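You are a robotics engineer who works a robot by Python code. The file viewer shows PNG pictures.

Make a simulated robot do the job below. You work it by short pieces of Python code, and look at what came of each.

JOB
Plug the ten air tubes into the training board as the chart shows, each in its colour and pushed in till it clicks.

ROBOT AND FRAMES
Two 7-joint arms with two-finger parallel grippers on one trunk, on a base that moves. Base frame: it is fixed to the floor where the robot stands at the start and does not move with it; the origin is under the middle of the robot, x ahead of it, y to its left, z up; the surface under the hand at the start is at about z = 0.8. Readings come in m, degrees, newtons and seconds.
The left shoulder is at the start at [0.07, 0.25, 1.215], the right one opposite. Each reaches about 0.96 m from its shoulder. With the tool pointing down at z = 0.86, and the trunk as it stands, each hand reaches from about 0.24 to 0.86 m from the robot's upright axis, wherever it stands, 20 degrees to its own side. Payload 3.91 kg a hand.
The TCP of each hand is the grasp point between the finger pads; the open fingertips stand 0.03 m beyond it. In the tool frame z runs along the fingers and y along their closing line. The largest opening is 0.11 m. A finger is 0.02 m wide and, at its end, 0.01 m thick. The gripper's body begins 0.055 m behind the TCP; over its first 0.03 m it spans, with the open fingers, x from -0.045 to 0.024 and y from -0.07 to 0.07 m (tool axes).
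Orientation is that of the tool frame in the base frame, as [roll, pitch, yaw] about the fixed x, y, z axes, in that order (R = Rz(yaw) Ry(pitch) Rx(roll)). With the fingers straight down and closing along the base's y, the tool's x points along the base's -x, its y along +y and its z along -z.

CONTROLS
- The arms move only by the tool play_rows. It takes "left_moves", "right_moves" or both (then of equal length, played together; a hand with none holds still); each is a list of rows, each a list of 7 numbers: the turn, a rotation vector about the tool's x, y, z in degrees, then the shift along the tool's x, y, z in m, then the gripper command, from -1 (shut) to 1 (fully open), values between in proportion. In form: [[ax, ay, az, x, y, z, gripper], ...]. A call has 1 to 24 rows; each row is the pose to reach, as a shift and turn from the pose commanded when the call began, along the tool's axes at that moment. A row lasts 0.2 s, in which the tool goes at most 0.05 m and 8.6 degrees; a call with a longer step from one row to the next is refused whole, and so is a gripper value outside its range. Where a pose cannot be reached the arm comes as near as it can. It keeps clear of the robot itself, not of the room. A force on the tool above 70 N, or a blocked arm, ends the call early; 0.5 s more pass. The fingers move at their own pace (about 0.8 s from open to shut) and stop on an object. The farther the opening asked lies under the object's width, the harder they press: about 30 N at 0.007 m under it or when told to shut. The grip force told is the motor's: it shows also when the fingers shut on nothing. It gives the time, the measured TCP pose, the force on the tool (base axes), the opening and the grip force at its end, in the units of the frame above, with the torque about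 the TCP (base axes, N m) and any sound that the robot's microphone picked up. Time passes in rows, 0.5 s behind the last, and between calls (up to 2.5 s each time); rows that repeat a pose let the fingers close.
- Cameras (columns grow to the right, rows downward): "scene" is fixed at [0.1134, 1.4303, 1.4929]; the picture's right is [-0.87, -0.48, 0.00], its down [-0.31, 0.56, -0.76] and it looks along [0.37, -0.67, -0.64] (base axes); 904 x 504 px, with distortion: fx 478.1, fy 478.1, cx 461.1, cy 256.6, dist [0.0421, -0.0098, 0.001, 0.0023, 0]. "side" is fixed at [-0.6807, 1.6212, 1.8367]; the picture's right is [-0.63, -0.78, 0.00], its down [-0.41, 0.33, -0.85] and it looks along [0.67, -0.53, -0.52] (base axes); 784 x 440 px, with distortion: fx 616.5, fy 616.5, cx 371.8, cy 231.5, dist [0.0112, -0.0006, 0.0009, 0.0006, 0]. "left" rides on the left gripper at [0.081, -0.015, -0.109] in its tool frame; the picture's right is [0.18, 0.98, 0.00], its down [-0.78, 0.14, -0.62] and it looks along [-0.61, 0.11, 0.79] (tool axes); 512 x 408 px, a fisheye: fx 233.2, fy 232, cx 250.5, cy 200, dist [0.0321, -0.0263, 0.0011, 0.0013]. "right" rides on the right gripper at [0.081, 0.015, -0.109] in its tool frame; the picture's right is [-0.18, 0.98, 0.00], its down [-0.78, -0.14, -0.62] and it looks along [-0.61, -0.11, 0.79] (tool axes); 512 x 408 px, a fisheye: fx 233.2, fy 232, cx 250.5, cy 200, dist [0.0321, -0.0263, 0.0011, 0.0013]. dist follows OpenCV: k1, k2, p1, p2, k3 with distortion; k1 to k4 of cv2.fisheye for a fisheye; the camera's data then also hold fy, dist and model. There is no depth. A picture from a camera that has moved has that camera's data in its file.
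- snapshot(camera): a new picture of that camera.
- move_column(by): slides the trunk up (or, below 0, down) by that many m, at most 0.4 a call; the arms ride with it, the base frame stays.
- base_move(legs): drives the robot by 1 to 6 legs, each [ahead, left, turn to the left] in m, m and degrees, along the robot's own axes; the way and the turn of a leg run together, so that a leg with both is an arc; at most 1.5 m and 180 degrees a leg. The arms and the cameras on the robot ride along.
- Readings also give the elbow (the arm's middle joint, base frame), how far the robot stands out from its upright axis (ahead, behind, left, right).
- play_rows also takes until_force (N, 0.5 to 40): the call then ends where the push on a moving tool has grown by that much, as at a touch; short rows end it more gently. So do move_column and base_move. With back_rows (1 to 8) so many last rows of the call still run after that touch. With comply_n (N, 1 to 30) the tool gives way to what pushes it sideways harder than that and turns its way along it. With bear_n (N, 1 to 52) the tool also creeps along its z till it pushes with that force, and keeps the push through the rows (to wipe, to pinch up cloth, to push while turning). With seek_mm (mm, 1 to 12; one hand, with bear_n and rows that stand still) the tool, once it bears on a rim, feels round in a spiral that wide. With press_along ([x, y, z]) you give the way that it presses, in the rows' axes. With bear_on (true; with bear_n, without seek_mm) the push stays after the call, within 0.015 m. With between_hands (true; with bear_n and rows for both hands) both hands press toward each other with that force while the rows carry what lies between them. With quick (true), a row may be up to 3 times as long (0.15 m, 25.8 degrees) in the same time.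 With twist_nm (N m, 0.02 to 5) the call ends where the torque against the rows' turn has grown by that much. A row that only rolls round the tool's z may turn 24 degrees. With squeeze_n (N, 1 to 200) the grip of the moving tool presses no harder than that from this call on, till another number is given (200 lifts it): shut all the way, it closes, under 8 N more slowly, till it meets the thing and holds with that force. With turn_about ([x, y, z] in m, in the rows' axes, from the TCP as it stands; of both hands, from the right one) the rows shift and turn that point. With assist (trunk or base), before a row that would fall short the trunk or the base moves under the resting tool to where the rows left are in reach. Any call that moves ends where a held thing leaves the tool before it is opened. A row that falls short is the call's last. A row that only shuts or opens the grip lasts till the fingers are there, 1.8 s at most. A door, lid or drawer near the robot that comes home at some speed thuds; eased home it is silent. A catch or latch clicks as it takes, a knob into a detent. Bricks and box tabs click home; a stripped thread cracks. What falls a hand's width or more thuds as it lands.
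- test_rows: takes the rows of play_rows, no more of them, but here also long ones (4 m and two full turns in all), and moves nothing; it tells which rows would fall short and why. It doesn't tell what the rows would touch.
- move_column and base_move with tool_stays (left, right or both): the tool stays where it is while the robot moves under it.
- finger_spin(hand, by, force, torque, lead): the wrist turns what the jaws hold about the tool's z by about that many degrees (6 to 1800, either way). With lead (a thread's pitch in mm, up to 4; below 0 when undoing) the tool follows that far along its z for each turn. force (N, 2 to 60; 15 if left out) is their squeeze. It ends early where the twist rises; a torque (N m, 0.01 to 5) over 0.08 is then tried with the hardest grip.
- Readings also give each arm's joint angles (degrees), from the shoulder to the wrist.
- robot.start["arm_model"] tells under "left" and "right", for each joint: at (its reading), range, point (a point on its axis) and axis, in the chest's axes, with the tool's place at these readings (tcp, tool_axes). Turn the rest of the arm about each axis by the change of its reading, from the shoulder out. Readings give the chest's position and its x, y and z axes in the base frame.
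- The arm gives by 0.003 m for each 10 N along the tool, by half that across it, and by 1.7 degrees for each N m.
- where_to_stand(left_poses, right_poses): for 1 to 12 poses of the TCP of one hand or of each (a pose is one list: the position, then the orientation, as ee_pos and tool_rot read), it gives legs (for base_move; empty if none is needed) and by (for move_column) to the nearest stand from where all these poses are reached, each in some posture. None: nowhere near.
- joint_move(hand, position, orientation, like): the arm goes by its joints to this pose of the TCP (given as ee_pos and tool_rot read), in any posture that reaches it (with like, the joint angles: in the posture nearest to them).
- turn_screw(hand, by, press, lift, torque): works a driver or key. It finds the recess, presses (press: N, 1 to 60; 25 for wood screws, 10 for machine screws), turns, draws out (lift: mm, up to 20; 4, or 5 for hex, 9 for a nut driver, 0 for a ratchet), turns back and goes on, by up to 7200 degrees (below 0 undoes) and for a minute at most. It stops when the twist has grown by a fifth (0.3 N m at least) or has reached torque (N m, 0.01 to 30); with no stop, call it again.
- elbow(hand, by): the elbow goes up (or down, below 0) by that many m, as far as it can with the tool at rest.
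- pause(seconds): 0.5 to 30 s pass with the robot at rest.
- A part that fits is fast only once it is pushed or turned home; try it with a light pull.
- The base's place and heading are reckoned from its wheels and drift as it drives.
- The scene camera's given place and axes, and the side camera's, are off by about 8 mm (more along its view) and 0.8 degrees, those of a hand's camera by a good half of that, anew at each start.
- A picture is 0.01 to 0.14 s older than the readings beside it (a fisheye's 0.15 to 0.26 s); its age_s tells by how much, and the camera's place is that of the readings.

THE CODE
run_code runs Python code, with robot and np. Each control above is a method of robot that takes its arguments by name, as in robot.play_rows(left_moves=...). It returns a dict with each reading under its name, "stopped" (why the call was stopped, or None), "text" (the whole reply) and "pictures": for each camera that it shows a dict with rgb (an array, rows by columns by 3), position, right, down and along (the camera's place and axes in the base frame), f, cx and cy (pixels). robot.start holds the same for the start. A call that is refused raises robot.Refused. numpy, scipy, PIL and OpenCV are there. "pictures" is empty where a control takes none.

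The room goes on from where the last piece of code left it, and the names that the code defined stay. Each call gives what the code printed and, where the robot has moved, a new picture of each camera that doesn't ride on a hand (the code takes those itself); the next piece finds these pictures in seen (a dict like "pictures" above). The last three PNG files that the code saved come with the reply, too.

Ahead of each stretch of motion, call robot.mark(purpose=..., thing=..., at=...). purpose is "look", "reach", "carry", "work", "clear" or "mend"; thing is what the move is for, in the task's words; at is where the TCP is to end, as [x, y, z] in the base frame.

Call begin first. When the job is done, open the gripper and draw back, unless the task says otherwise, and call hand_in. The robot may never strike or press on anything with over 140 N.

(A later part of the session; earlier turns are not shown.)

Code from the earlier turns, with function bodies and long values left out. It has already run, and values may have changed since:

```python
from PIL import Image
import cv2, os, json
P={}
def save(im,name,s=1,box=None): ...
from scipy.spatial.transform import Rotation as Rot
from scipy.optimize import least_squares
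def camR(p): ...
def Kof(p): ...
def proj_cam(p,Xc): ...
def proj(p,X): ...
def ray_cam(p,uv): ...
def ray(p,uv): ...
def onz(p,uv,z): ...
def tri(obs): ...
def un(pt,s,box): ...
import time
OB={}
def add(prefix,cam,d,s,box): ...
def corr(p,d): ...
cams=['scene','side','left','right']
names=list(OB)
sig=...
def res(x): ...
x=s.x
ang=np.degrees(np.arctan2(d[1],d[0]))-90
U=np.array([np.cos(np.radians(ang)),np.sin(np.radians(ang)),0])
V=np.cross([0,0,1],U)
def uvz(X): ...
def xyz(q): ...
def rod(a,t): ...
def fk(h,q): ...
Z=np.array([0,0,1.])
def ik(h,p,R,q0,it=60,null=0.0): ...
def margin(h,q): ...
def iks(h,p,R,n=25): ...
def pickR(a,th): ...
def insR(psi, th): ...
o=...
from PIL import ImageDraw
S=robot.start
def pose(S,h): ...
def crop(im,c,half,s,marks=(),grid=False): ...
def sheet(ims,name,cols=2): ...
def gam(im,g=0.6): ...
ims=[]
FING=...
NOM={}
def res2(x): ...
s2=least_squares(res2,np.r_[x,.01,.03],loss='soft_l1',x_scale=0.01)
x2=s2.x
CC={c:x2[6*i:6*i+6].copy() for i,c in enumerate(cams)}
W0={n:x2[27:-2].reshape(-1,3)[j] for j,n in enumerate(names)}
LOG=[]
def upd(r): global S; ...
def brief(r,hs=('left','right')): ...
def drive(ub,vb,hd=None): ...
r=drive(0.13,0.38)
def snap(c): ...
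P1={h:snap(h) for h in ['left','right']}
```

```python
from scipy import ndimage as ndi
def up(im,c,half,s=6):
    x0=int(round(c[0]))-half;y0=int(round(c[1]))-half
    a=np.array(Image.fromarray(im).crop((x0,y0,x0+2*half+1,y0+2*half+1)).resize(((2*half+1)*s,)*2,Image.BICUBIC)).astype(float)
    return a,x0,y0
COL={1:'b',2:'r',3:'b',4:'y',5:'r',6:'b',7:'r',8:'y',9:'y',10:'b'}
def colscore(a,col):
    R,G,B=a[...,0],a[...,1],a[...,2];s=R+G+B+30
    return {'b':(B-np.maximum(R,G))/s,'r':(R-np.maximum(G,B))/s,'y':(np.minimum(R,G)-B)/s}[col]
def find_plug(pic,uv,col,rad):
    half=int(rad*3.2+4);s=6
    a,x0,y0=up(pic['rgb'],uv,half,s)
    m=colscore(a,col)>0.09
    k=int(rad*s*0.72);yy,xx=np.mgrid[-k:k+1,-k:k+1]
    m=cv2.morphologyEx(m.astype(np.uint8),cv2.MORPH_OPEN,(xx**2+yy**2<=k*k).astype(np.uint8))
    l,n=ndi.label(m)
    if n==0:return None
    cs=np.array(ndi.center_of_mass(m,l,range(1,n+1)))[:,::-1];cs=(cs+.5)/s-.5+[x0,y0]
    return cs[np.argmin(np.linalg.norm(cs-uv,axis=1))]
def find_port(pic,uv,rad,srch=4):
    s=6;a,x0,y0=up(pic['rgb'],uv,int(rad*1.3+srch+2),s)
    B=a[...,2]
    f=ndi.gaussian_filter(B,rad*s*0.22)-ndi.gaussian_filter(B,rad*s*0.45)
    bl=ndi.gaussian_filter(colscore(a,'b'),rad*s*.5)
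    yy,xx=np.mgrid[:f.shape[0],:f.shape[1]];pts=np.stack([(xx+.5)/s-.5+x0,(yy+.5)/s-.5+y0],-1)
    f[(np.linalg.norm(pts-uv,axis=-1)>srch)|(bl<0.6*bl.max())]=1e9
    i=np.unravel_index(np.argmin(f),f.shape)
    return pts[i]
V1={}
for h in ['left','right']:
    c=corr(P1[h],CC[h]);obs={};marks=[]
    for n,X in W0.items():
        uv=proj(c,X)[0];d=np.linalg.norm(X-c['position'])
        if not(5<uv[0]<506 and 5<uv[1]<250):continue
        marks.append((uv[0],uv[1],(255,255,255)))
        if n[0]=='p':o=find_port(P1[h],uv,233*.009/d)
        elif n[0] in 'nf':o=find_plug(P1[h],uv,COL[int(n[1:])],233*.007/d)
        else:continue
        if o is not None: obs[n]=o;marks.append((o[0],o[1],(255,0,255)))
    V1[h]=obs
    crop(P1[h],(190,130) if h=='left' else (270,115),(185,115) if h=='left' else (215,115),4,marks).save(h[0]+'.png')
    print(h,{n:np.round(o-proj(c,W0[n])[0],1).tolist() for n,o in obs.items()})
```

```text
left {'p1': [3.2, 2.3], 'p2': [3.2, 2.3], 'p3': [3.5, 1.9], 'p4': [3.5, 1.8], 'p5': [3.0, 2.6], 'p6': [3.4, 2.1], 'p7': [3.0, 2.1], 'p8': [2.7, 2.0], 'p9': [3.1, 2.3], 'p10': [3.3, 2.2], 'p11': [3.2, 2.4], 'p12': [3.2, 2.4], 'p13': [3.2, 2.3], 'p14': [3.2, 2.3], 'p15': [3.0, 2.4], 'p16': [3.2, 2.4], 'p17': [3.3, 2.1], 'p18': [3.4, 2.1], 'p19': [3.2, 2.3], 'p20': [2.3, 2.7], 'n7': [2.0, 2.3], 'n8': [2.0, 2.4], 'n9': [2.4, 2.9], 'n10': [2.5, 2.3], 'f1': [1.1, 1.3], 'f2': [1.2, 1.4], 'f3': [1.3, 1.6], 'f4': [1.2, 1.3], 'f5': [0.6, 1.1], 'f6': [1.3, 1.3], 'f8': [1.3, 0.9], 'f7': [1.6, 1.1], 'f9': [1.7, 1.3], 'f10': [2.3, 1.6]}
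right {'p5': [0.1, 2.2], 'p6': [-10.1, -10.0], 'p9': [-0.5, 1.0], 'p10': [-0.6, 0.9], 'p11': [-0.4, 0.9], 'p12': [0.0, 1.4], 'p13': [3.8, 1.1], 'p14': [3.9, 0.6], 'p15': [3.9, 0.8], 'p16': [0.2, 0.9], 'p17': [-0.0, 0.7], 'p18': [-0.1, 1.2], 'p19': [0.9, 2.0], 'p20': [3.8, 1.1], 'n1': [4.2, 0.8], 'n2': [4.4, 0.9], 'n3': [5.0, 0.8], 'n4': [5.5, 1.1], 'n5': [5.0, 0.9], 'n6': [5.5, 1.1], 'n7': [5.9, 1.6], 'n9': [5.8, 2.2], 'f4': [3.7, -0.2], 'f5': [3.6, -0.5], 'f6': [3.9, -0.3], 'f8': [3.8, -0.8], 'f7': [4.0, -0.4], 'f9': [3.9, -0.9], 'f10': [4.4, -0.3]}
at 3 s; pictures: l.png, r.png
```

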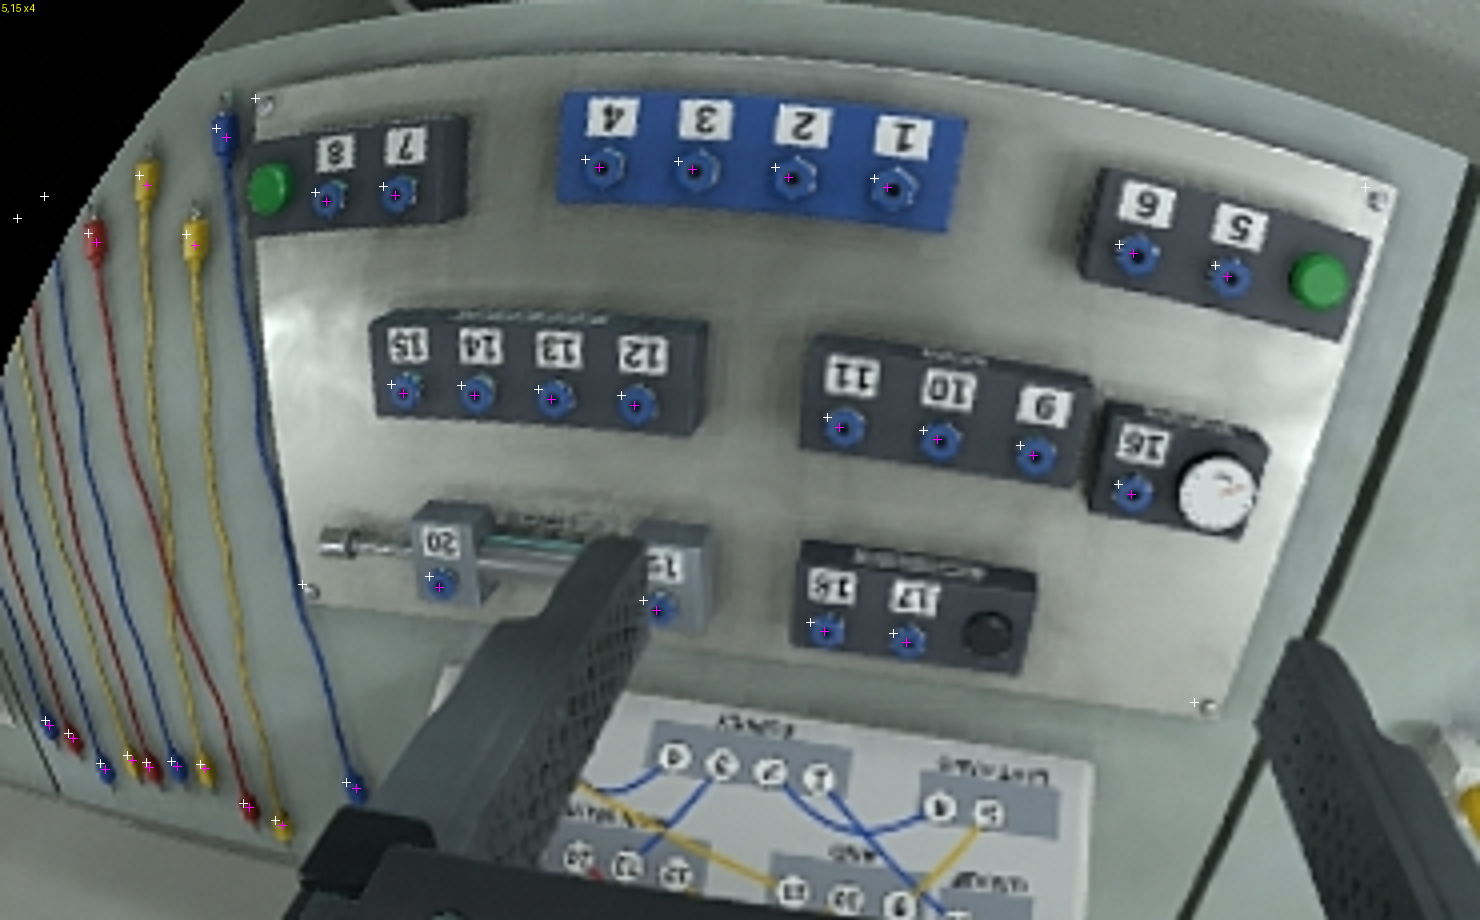

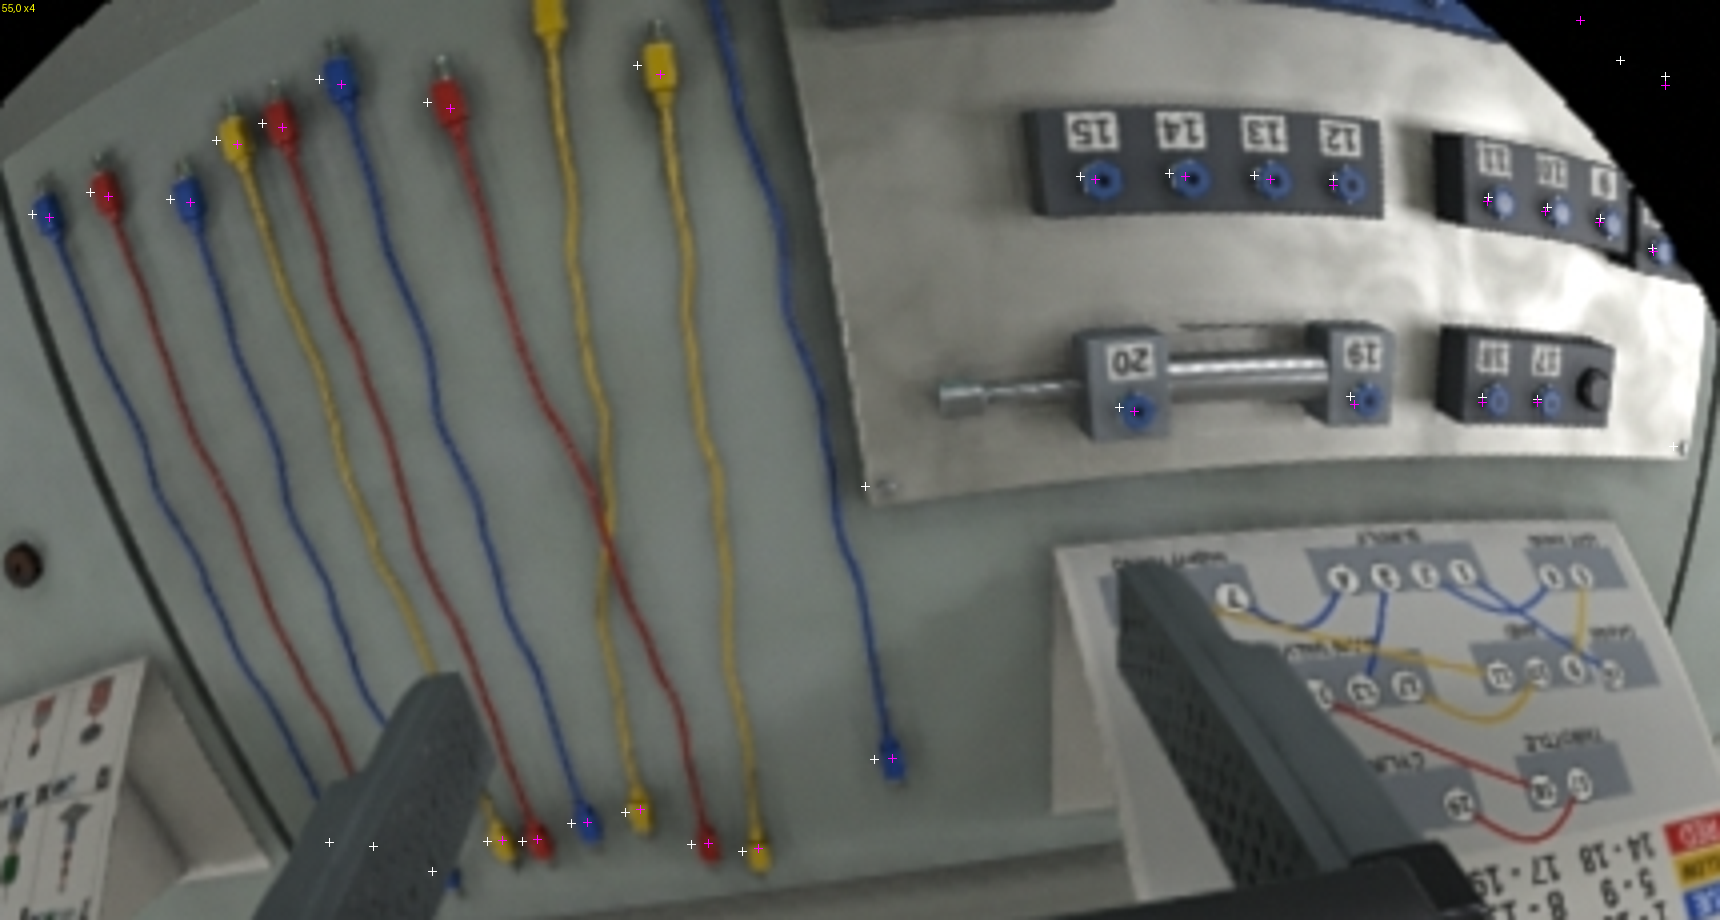

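```python
VIEWS=[];STN=[dict(c=np.zeros(3),d=np.zeros(3))];PT={n:X.copy() for n,X in W0.items()};ZS={'p':.847,'n':.804,'s':.8133};FG=np.array([.0094,.029])
def light(p): return {k:v for k,v in p.items() if k!='rgb'}
def addview(cam,pic,obs,st=None,sg=0.35):
    VIEWS.append(dict(cam=cam,pic=light(pic),obs={k:np.array(v,float) for k,v in obs.items()},st=(len(STN)-1 if st is None else st),nz=np.zeros(6),sg=sg));return VIEWS[-1]
def newstation():
    c=np.r_[S['robot x, y, heading'][:2],0];o=STN[-1]
    d=o['d'].copy();d[:2]=(st_apply(o,c)-c)[:2]
    STN.append(dict(c=c,d=d))
def Rz(t): return np.array([[np.cos(t),-np.sin(t),0],[np.sin(t),np.cos(t),0],[0,0,1.]])
def st_apply(s,X,d=None):
    d=s['d'] if d is None else d
    return (np.asarray(X)-s['c'])@Rz(d[2]).T+s['c']+[d[0],d[1],0]
def st_inv(s,X):
    d=s['d'];return (np.asarray(X)-s['c']-[d[0],d[1],0])@Rz(d[2])+s['c']
def truecam(cam,pic,st=-1,nz=None,cc=None,sd=None):
    q=corr(pic,CC[cam] if cc is None else cc)
    if cam in('left','right'):
        if nz is not None:q=corr(q,nz)
        s=STN[st];d=s['d'] if sd is None else sd;R=Rz(d[2])
        q['position']=st_apply(s,q['position'],d)
        for k in('right','down','along'):q[k]=R@q[k]
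    return q
def vcam(v): return truecam(v['cam'],v['pic'],v['st'],v['nz'])
for c in cams: addview(c,P[c],{n:uv for n in OB for cc,uv in OB[n] if cc==c},0,0.4)
FOBS={h:[((a,b),.055,uv) for (a,b),uv in FING[h]] for h in FING}
NZ=np.array([np.radians(.08)]*3+[.0004]*3)
def ba(iters=4,verbose=True):
    global FG
    names=sorted({n for v in VIEWS for n in v['obs']});pi={n:i for i,n in enumerate(names)}
    oS=24;oV=oS+3*len(STN);oP=oV+6*len(VIEWS);oZ=oP+3*len(names);oF=oZ+3;N=oF+2
    zi={'p':0,'n':1,'f':1,'s':2};zk=['p','n','s']
    for it in range(iters):
        H=np.zeros((N,N));g=np.zeros(N)
        def acc(idx,J,r):
            idx=np.array(idx);H[np.ix_(idx,idx)]+=J.T@J;g[idx]+=J.T@r
        for k,v in enumerate(VIEWS):
            ns=list(v['obs']);ci=cams.index(v['cam'])
            acc(range(oV+6*k,oV+6*k+6),np.diag(1/NZ),v['nz']/NZ)
            if not ns:continue
            X=np.array([PT[n] for n in ns]);uv=np.array([v['obs'][n] for n in ns])
            p0=np.r_[CC[v['cam']],STN[v['st']]['d'],v['nz']]
            f=lambda p:truecam(v['cam'],v['pic'],v['st'],p[9:],p[:6],p[6:9])
            c0=f(p0);u0=proj(c0,X);r=u0-uv;v['res']=dict(zip(ns,r))
            J=np.zeros((2*len(ns),15+3*len(ns)))
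            for j in range(15):
                p=p0.copy();p[j]+=1e-6;J[:,j]=(proj(f(p),X)-u0).ravel()/1e-6
            for j in range(3):
                d=(proj(c0,X+1e-6*np.eye(3)[j])-u0)/1e-6
                for m in range(len(ns)):J[2*m:2*m+2,15+3*m+j]=d[m]
            w=np.repeat(1/v['sg']/np.sqrt(np.maximum(1,np.linalg.norm(r,axis=1)/v['sg']/1.5)),2)
            idx=list(range(6*ci,6*ci+6))+list(range(oS+3*v['st'],oS+3*v['st']+3))+list(range(oV+6*k,oV+6*k+6))+[oP+3*pi[n]+j for n in ns for j in range(3)]
            acc(idx,J*w[:,None],r.ravel()*w)
        for i,c in enumerate(cams):
            sg_=np.array(sig[c])*1.2;acc(range(6*i,6*i+6),np.diag(1/sg_),CC[c]/sg_)
        for k,s in enumerate(STN):
            if k==0: sg_=np.array([1e-5]*3);acc(range(oS,oS+3),np.diag(1/sg_),s['d']/sg_)
            else:
                sg_=np.array([.02,.02,.02]);acc(range(oS+3*k,oS+3*k+3),np.diag(1/sg_),(s['d']-STN[k-1]['d'])/sg_)
        for n in names:
            if n[0] in zi: acc([oP+3*pi[n]+2,oZ+zi[n[0]]],np.array([[1,-1.]])/3e-4,np.array([PT[n][2]-ZS[zk[zi[n[0]]]]])/3e-4)
            acc(range(oP+3*pi[n],oP+3*pi[n]+3),np.eye(3)/0.1,np.zeros(3))
        for h in FOBS:
            ci=cams.index(h)
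            def f(p): return ((proj(corr(NOM[h],p[:6]),np.array([[a*p[6],b*w_,p[7]] for (a,b),w_,_ in FOBS[h]]))-np.array([uv for _,_,uv in FOBS[h]]))/0.5).ravel()
            p0=np.r_[CC[h],FG];r=f(p0);J=np.array([(f(p0+1e-6*e)-r)/1e-6 for e in np.eye(8)]).T
            acc(list(range(6*ci,6*ci+6))+[oF,oF+1],J,r)
        acc([oF,oF+1],np.diag([1/.0005,1/.001]),(FG-[.01,.03])/[.0005,.001])
        dx=-np.linalg.solve(H+1e-9*np.eye(N),g)
        for i,c in enumerate(cams):CC[c]=CC[c]+dx[6*i:6*i+6]
        for k,s in enumerate(STN):s['d']=s['d']+dx[oS+3*k:oS+3*k+3]
        for k,v in enumerate(VIEWS):v['nz']=v['nz']+dx[oV+6*k:oV+6*k+6]
        for n in names:PT[n]=PT[n]+dx[oP+3*pi[n]:oP+3*pi[n]+3]
        for j,k in enumerate(zk):ZS[k]+=dx[oZ+j]
        FG=FG+dx[oF:]
    if verbose:
        Cv=np.sqrt(np.diag(np.linalg.inv(H+1e-9*np.eye(N))))
        print('z',{k:round(v,4) for k,v in ZS.items()},'+-',Cv[oZ],'finger',FG,'station',STN[-1]['d'],'+-',Cv[oV-3:oV])
        for c in ['left','right']: print(c,np.degrees(CC[c][:3]),CC[c][3:])
        for v in VIEWS[-3:]:
            if v['obs']:print(v['cam'],'rms',round(np.sqrt(np.mean([r@r for r in v['res'].values()])),2),'nz',np.round(v['nz']/NZ,1),{n:np.round(r,1).tolist() for n,r in v['res'].items() if np.linalg.norm(r)>1})
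newstation()
vl=addview('left',P1['left'],V1['left'])
o={n:uv for n,uv in V1['right'].items() if n[0]!='p'}
for n,pt in {'p15':(1103,180),'p14':(1191,179),'p13':(1274,180),'p12':(1351,185),'p11':(1503,203),'p10':(1561,212),'p9':(1612,224),'p20':(1138,411),'p19':(1368,401),'p18':(1498,401),'p17':(1551,403),'s1':(884,487)}.items(): o[n]=un(pt,4,(55,0))
vr=addview('right',P1['right'],o)
for n,pt in {'s2':(264,105),'s4':(1377,199),'s3':(1208,707),'s1':(311,592)}.items(): vl['obs'][n]=un(pt,4,(5,15))
for v in VIEWS[:4]:
    for n in list(v['obs']):
        if n[0] in 'nf':
            d=np.linalg.norm(PT[n]-v['pic']['position'])
            o=find_plug(P[v['cam']],v['obs'][n],COL[int(n[1:])],v['pic']['f']*.007/d)
            if o is not None and np.linalg.norm(o-v['obs'][n])<1.8:v['obs'][n]=o
t0=time.time();ba(6);print(time.time()-t0)
for n in ['p1','p2','p3','p4','p17','p19','n7','f7']:print(n,uvz(PT[n]))
```

```text
z {'p': np.float64(0.848), 'n': np.float64(0.8035), 's': np.float64(0.8147)} +- 0.0012742264946462717 finger [0.0094 0.029 ] station [-0.0021 -0.0081 -0.0023] +- [0.001  0.0012 0.0015]
left [0.1898 0.3298 0.3068] [ 0.0018 -0.0016  0.0038]
right [-0.2101  0.1696 -0.0498] [-0.0017  0.0017  0.0083]
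right rms 0.56 nz [ 0.5  0.8  0.2  0.   0.  -0.3] {'n3': [0.4, 1.4], 'n6': [0.3, 1.2]}
left rms 0.22 nz [ 0.7  0.4  0.2  0.2 -0.4  0.5] {}
right rms 0.18 nz [-0.6 -0.7 -0.5 -0.2  0.2 -0.1] {}
0.22581791877746582
p1 [0.5037 0.8118 0.8478]
p2 [0.5037 0.7701 0.8478]
p3 [0.5036 0.7284 0.8479]
p4 [0.5037 0.6863 0.8479]
p17 [0.7238 0.8489 0.8481]
p19 [0.7239 0.7177 0.8479]
n7 [0.5212 0.3007 0.8035]
f7 [0.9822 0.323  0.8035]
at 3 s; pictures: none, as the robot has not moved
```

```python
from scipy.spatial.transform import Slerp
from scipy.interpolate import CubicSpline, PchipInterpolator
TB=np.array([U,V,Z]).T   # bench axes in the true frame
def tpose(h,S_=None,st=-1):
    p,R=pose(S_ or S,h);s=STN[st];return st_apply(s,p),Rz(s['d'][2])@R
def odo(p,R): s=STN[-1];return st_inv(s,p),Rz(s['d'][2]).T@R
def chest():
    s=STN[-1];return st_apply(s,np.array(S['chest position'])),Rz(s['d'][2])@np.array(S['chest axes']).T
def hdg(a): return np.degrees(np.arctan2(a@V,a@U))
def dirv(psi): return U*np.cos(np.radians(psi))+V*np.sin(np.radians(psi))
def IR(psi,th): return TB@insR(psi,th)
def gcmd(o): return float(np.clip(o/0.055-1,-1,1))
GR={'left':0.11,'right':0.11}
def path(h,wps,n=None,vmax=0.04,wmax=7.8,ease=True,start=None):
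    """wps: list of (p,R,opening); a smooth path through them, as a function of 0..1 and its least row count"""
    p0,R0=start[:2] if start else tpose(h)
    ps=[p0]+[np.array(w[0],float) for w in wps];Rs=[R0]+[w[1] for w in wps];gs=[start[2] if start else GR[h]]+[w[2] for w in wps]
    c=[max(np.linalg.norm(ps[i+1]-ps[i])/vmax,np.degrees(Rot.from_matrix(Rs[i].T@Rs[i+1]).magnitude())/wmax,1e-3) for i in range(len(wps))]
    t=np.r_[0,np.cumsum(c)]
    fp=PchipInterpolator(t,uvz(np.array(ps)));fr=Slerp(t,Rot.from_matrix(np.array(Rs)))
    tt=np.linspace(0,t[-1],400);PP=xyz(fp(tt));RR=fr(tt)
    ds=np.maximum(np.linalg.norm(np.diff(PP,axis=0),axis=1)/vmax,np.degrees((RR[:-1].inv()*RR[1:]).magnitude())/wmax)+1e-9
    L=np.r_[0,np.cumsum(ds)]
    def f(s):
        x=min(np.interp(s*L[-1],L,tt),t[-1]);return xyz(fp(x)),fr(x).as_matrix(),float(np.interp(x,t,gs))
    return f,L[-1]
def sample(f,L,n=None,ease=True):
    e=1.0 if ease else 0.0
    n0=max(1,int(np.ceil(L+e)));n=max(n or 0,n0)
    w=np.ones(n)
    if ease and n>=3:w[0]=w[-1]=0.5
    return [f(s) for s in np.cumsum(w)/w.sum()]
def torows(h,seq,base=None):
    p0,R0=base or tpose(h)
    return [[*map(float,np.degrees(Rot.from_matrix(R0.T@R).as_rotvec())),*map(float,R0.T@(p-p0)),gcmd(g)] for p,R,g in seq]
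def simarm(h,seq,q0=None,ch=None,null=0.02):
    c,Rc=ch or chest();q=np.array(q0 if q0 is not None else S[h+'_joint angles'],float);out=[]
    for p,R,g in seq:
        q,ok=ik(h,Rc.T@(p-c),Rc.T@R,q,null=null);t,Rt,pts,_=fk(h,q)
        out.append(dict(q=q.copy(),ok=ok,elb=c+Rc@pts[3],wr=c+Rc@pts[5],sh=c+Rc@pts[1],tcp=p,R=R))
    return out
def showsim(o,step=3):
    for i,s in enumerate(o):
        if i%step==0 or i==len(o)-1 or not s['ok']:print(i,s['ok'],np.round(s['q']).astype(int),'tcp',np.round(uvz(s['tcp']),2),'wr',np.round(uvz(s['wr']),2),'elb',np.round(uvz(s['elb']),2))
TH=36.0
def gpoint(th=TH,up_=0.006,back=0.0015):
    t=np.radians(th);a=np.array([np.sin(t),0,np.cos(t)]);n=np.array([np.cos(t),0,-np.sin(t)])
    return np.array([-FG[0],0,FG[1]])+n*up_-a*back
def pickpose(X,psi,th=TH,**k):
    R=pickR(dirv(psi),th);return X-R@gpoint(th,**k),R
print(gpoint())
cr=vcam(vr)
a=onz(cr,[un((443,62),4,(55,0)),un((460,140),4,(55,0))],ZS['n']);psn=hdg(a[0]-a[1])
a=onz(cr,[un((712,860),4,(55,0)),un((700,815),4,(55,0))],ZS['n']);psf=hdg(a[0]-a[1]);print(psn,psf)
pR,RR=pickpose(PT['f7'],8);pR=xyz([0.92,0.17,0.95])
c,Rc=chest()
so=iks('right',Rc.T@(pR-c),Rc.T@RR,16)
for q in so:print(np.round(q),np.round(uvz(c+Rc@fk('right',q)[2][3]),2))
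```

```text
[-0.0055  0.      0.0242]
177.91705433449178 -2.0018727489583457
[  75.   40.  -91.   88.   31.  -44. -115.] [ 0.51 -0.11  1.13]
[  66.   39.  -77.   88.   30.  -48. -124.] [ 0.5  -0.1   1.09]
[  66.   39.  -76.   88.   30.  -48. -125.] [ 0.5  -0.1   1.09]
[  73.   40.  -87.   88. -149.   45.   63.] [ 0.51 -0.11  1.12]
[ 34. -14.  13.  88.  -2. -67. 159.] [0.44 0.22 0.9 ]
[ 35. -17.  17.  88.  -4. -67. 155.] [0.44 0.25 0.91]
[  40.   23.  -32.   88. -160.   61.   23.] [ 0.46 -0.01  0.94]
[ 37. -21.  22.  88.  -6. -67. 150.] [0.45 0.27 0.92]
[ 37. -21.  22.  88.  -6. -67. 150.] [0.45 0.27 0.92]
[ 37. -21.  22.  88.  -6. -67. 150.] [0.45 0.27 0.92]
[ 108.   25. -146.   88.   21.  -28.  -62.] [ 0.56 -0.02  1.31]
[ 38. -22.  25.  88.  -7. -67. 148.] [0.45 0.28 0.93]
at 3 s; pictures: none, as the robot has not moved
```

```python
RR=pickR(dirv(psf),TH)
qR,ok=ik('right',Rc.T@(pR-c),Rc.T@RR,[85,36,-105,88,30,-42,-100]);print(ok,qR)
q0=np.array(S['right_joint angles'])
for s in np.linspace(0,1,9):
    q=q0+(qR-q0)*s;t,Rt,pts,_=fk('right',q)
    print(np.round(uvz(c+Rc@t),3),'tip',np.round(uvz(c+Rc@(t+Rt[:,2]*.03)),3),'elb',np.round(uvz(c+Rc@pts[3]),2))
pL,RL=pickpose(PT['n7'],psn)
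f,L=path('left',[(pL+Z*0.12+V*0.06,Rot.from_matrix(RL).as_matrix(),0.03),(pL+Z*0.05,RL,0.028)])
seq=sample(f,L);print(len(seq));showsim(simarm('left',seq),2)
print(robot.test_rows(left_moves=torows('left',seq))['text'])
```

```text
True [  84.4333   36.5347 -104.6312   87.6477   28.2279  -50.4129  -95.8589]
[0.668 0.433 1.168] tip [0.668 0.433 1.138] elb [0.6  0.08 1.26]
[0.654 0.47  1.149] tip [0.648 0.48  1.121] elb [0.6  0.06 1.25]
[0.656 0.501 1.152] tip [0.646 0.52  1.131] elb [0.59 0.04 1.24]
[0.687 0.518 1.167] tip [0.68  0.543 1.153] elb [0.59 0.02 1.22]
[0.748 0.509 1.173] tip [0.748 0.538 1.167] elb [ 0.58 -0.01  1.21]
[0.826 0.467 1.156] tip [0.836 0.495 1.153] elb [ 0.57 -0.03  1.2 ]
[0.896 0.39  1.108] tip [0.916 0.412 1.103] elb [ 0.56 -0.05  1.2 ]
[0.933 0.286 1.034] tip [0.959 0.297 1.023] elb [ 0.55 -0.07  1.19]
[0.92 0.17 0.95] tip [0.944 0.169 0.932] elb [ 0.53 -0.09  1.18]
17
0 True [ -1 105  12 120 110 -93  32] tcp [0.55 0.84 1.15] wr [0.56 0.84 1.34] elb [0.24 1.02 1.32]
2 True [-18 120  22 123 121 -83  39] tcp [0.55 0.76 1.14] wr [0.58 0.76 1.32] elb [0.29 0.98 1.4 ]
4 True [-30 132  30 124 130 -77  45] tcp [0.54 0.68 1.12] wr [0.6  0.68 1.3 ] elb [0.36 0.93 1.44]
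6 True [-42 142  38 121 137 -74  50] tcp [0.54 0.61 1.09] wr [0.62 0.6  1.26] elb [0.44 0.87 1.44]
8 True [-60 147  53 116 137 -78  59] tcp [0.54 0.53 1.05] wr [0.64 0.53 1.22] elb [0.52 0.84 1.38]
9 False [-66 147  58 115 137 -78  62] tcp [0.54 0.5  1.04] wr [0.64 0.52 1.2 ] elb [0.53 0.84 1.35]
10 False [-66 147  56 115 140 -75  61] tcp [0.54 0.46 1.01] wr [0.64 0.52 1.19] elb [0.53 0.84 1.34]
11 False [-66 147  55 116 142 -72  59] tcp [0.54 0.43 0.99] wr [0.63 0.53 1.18] elb [0.53 0.84 1.34]
12 False [-66 147  53 117 145 -69  58] tcp [0.54 0.4  0.97] wr [0.63 0.53 1.17] elb [0.53 0.84 1.34]
13 False [-66 147  51 118 148 -66  57] tcp [0.54 0.37 0.95] wr [0.63 0.53 1.16] elb [0.53 0.84 1.34]
14 False [-66 147  50 119 148 -62  56] tcp [0.54 0.34 0.92] wr [0.62 0.54 1.15] elb [0.53 0.84 1.34]
15 False [-66 147  49 120 147 -58  56] tcp [0.54 0.31 0.89] wr [0.61 0.54 1.14] elb [0.53 0.84 1.34]
16 False [-66 147  48 121 147 -56  56] tcp [0.54 0.3  0.87] wr [0.61 0.54 1.14] elb [0.53 0.84 1.34]
left hand would fall short: row 9, 10, 11, 12, 13, 14, 15, 16, 17 (row 9: the arm would meet the other arm; short by 0.012 m and 1.0 degrees; another posture of the arm reaches the last pose; with assist the robot looks for a place from which the rows are in reach)
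at 3 s; pictures: scene, side
```

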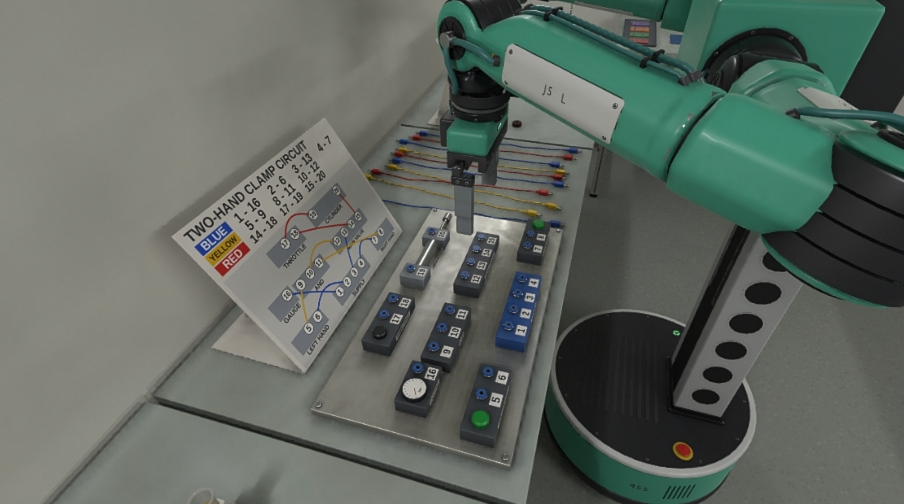

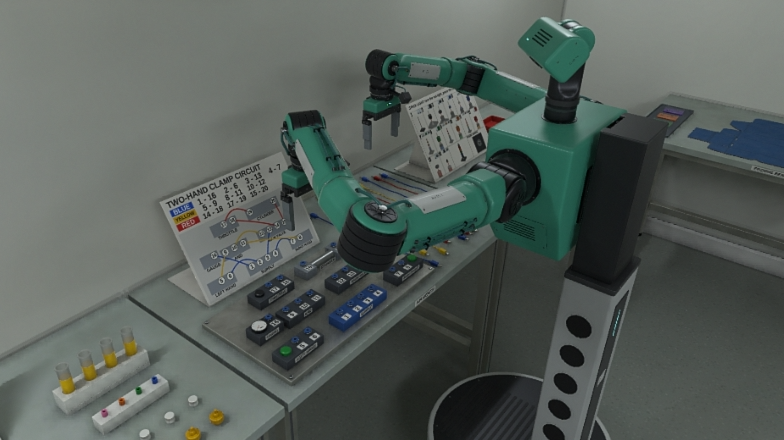

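```python
def fl(v): return [float(a) for a in v]
def jmove(h,p,R,like):
    p,R=odo(p,R)
    return upd(robot.joint_move(hand=h,position=fl(p),orientation=fl(Rot.from_matrix(R).as_euler('xyz',degrees=True)),like=fl(like)))
def mark(purpose,thing,at): robot.mark(purpose=purpose,thing=thing,at=fl(np.round(st_inv(STN[-1],at),4)))
mark('reach','far plug of the red air tube',pR)
r=jmove('right',pR,RR,qR);brief(r)
c,Rc=chest()
pL1=pL+Z*0.07
qL,ok=ik('left',Rc.T@(pL1-c),Rc.T@RL,[85,10,-115,85,128,-80,67]);print(ok,qL)
q0=np.array(S['left_joint angles'])
for s in np.linspace(0,1,9):
    q=q0+(qL-q0)*s;t,Rt,pts,_=fk('left',q)
    print(np.round(uvz(c+Rc@t),3),'wr',np.round(uvz(c+Rc@pts[5]),3),'elb',np.round(uvz(c+Rc@pts[3]),2))
P2=snap('right');S2=S;save(P2,'r.png',2)
```

```text
t 7.8 stopped: None base [0.0526, 0.4135, 11.6] chest z 1.2171
  left uvz [0.5529 0.8629 1.1501] F [-0.1, -0.4, -0.3] open 0.11 gf 0.0 q [5.2, 99.1, 9.3, 119.8, 105.3, -97.8, 31.2] elb [0.2275 1.0361 1.2871]
  right uvz [0.9244 0.1795 0.95  ] F [-0.3, -0.1, 0.0] open 0.1101 gf 0.0 q [83.8, 36.9, -103.6, 88.1, 27.9, -50.8, -96.5] elb [ 0.5362 -0.0818  1.1747]
True [  80.6751    1.9111 -110.5572   76.9012  136.9847  -87.4902   63.994 ]
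[0.547 0.852 1.152] wr [0.547 0.852 1.342] elb [0.23 1.03 1.29]
[0.556 0.837 1.081] wr [0.575 0.893 1.261] elb [0.24 1.03 1.2 ]
[0.575 0.782 1.017] wr [0.616 0.883 1.173] elb [0.27 1.02 1.12]
[0.595 0.696 0.972] wr [0.664 0.822 1.097] elb [0.33 0.98 1.07]
[0.606 0.594 0.946] wr [0.706 0.721 1.046] elb [0.4  0.93 1.03]
[0.599 0.49  0.935] wr [0.73  0.599 1.019] elb [0.47 0.87 1.03]
[0.577 0.4   0.926] wr [0.73  0.477 1.009] elb [0.53 0.79 1.05]
[0.551 0.336 0.912] wr [0.713 0.373 1.006] elb [0.58 0.71 1.09]
[0.538 0.3   0.892] wr [0.691 0.295 1.004] elb [0.6  0.62 1.15]
at 8 s; pictures: scene, side, r.png
```

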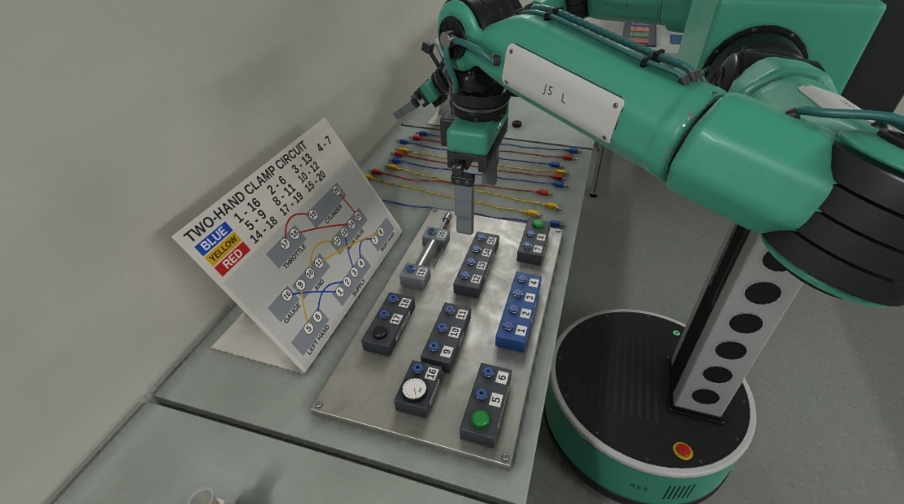

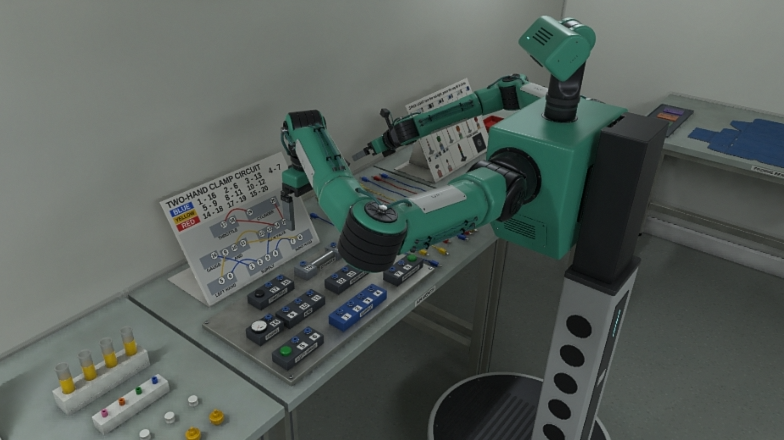

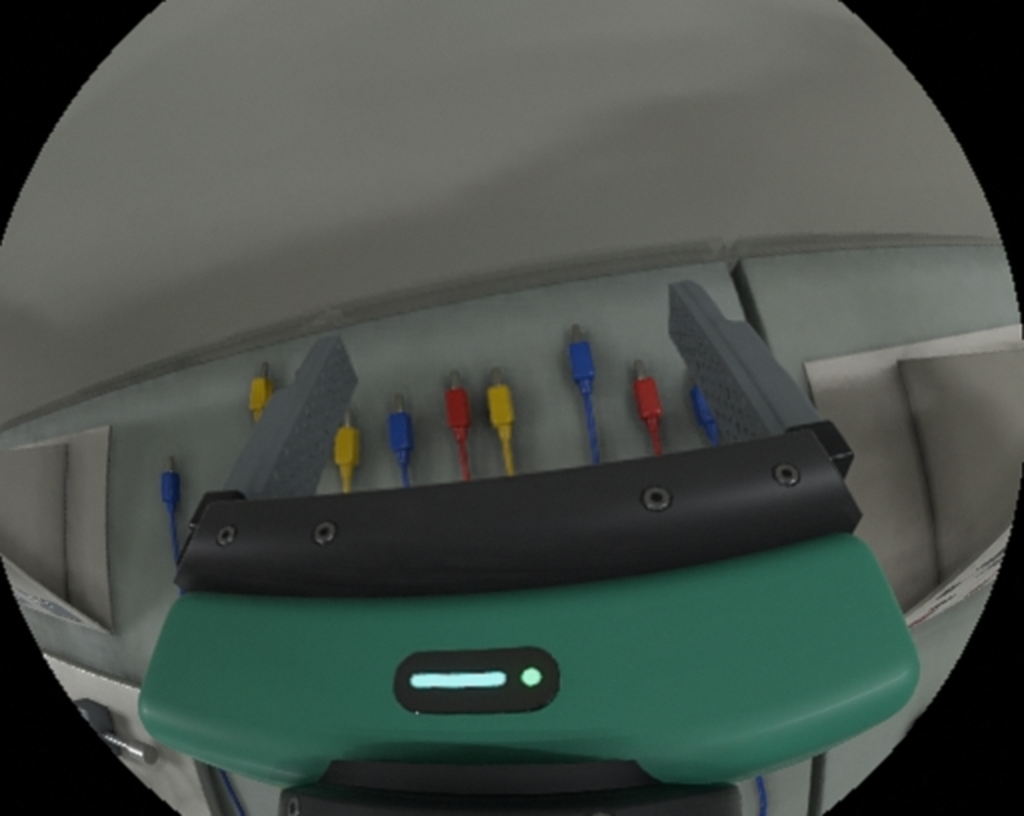

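```python
def handpts(o=0.11):
    return np.array([[x,y,.03] for x in(-.01,.01) for y in(-o/2-.01,o/2+.01)]+[[x,y,z] for x in(-.045,.024) for y in(-.07,.07) for z in(-.055,-.11)]+[[.085+a,b,-.12+d] for a in(-.02,.025) for b in(-.035,.035) for d in(-.025,.025)])
print([round(float(((c+Rc@fk('left',q0+(qL-q0)*s)[0])+handpts()@(Rc@fk('left',q0+(qL-q0)*s)[1]).T)[:,2].min()),3) for s in np.linspace(0,1,11)])
mark('reach','near plug of the red air tube',pL1)
r=jmove('left',pL1,RL,qL);brief(r)
P3=snap('left');S3=S;save(P3,'l.png',2)
crop(P3,(250,190),(110,60),7).save('a.png')
crop(P2,(250,200),(110,50),7).save('b.png')
```

```text
[1.122, 1.05, 0.985, 0.936, 0.903, 0.886, 0.879, 0.877, 0.876, 0.872, 0.866]
t 12.3 stopped: None base [0.0526, 0.4136, 11.6] chest z 1.2155
  left uvz [0.5428 0.3081 0.8916] F [0.0, 0.3, -0.6] open 0.11 gf 0.1 q [78.7, 2.7, -107.1, 77.8, 133.7, -88.7, 66.7] elb [0.6024 0.643  1.1323]
  right uvz [0.9236 0.1788 0.9496] F [-0.2, 0.3, 0.6] open 0.1101 gf 0.0 q [83.9, 36.9, -103.6, 88.4, 27.9, -51.1, -96.4] elb [ 0.5341 -0.0819  1.1779]
at 12 s; pictures: scene, side, l.png, a.png, b.png
```

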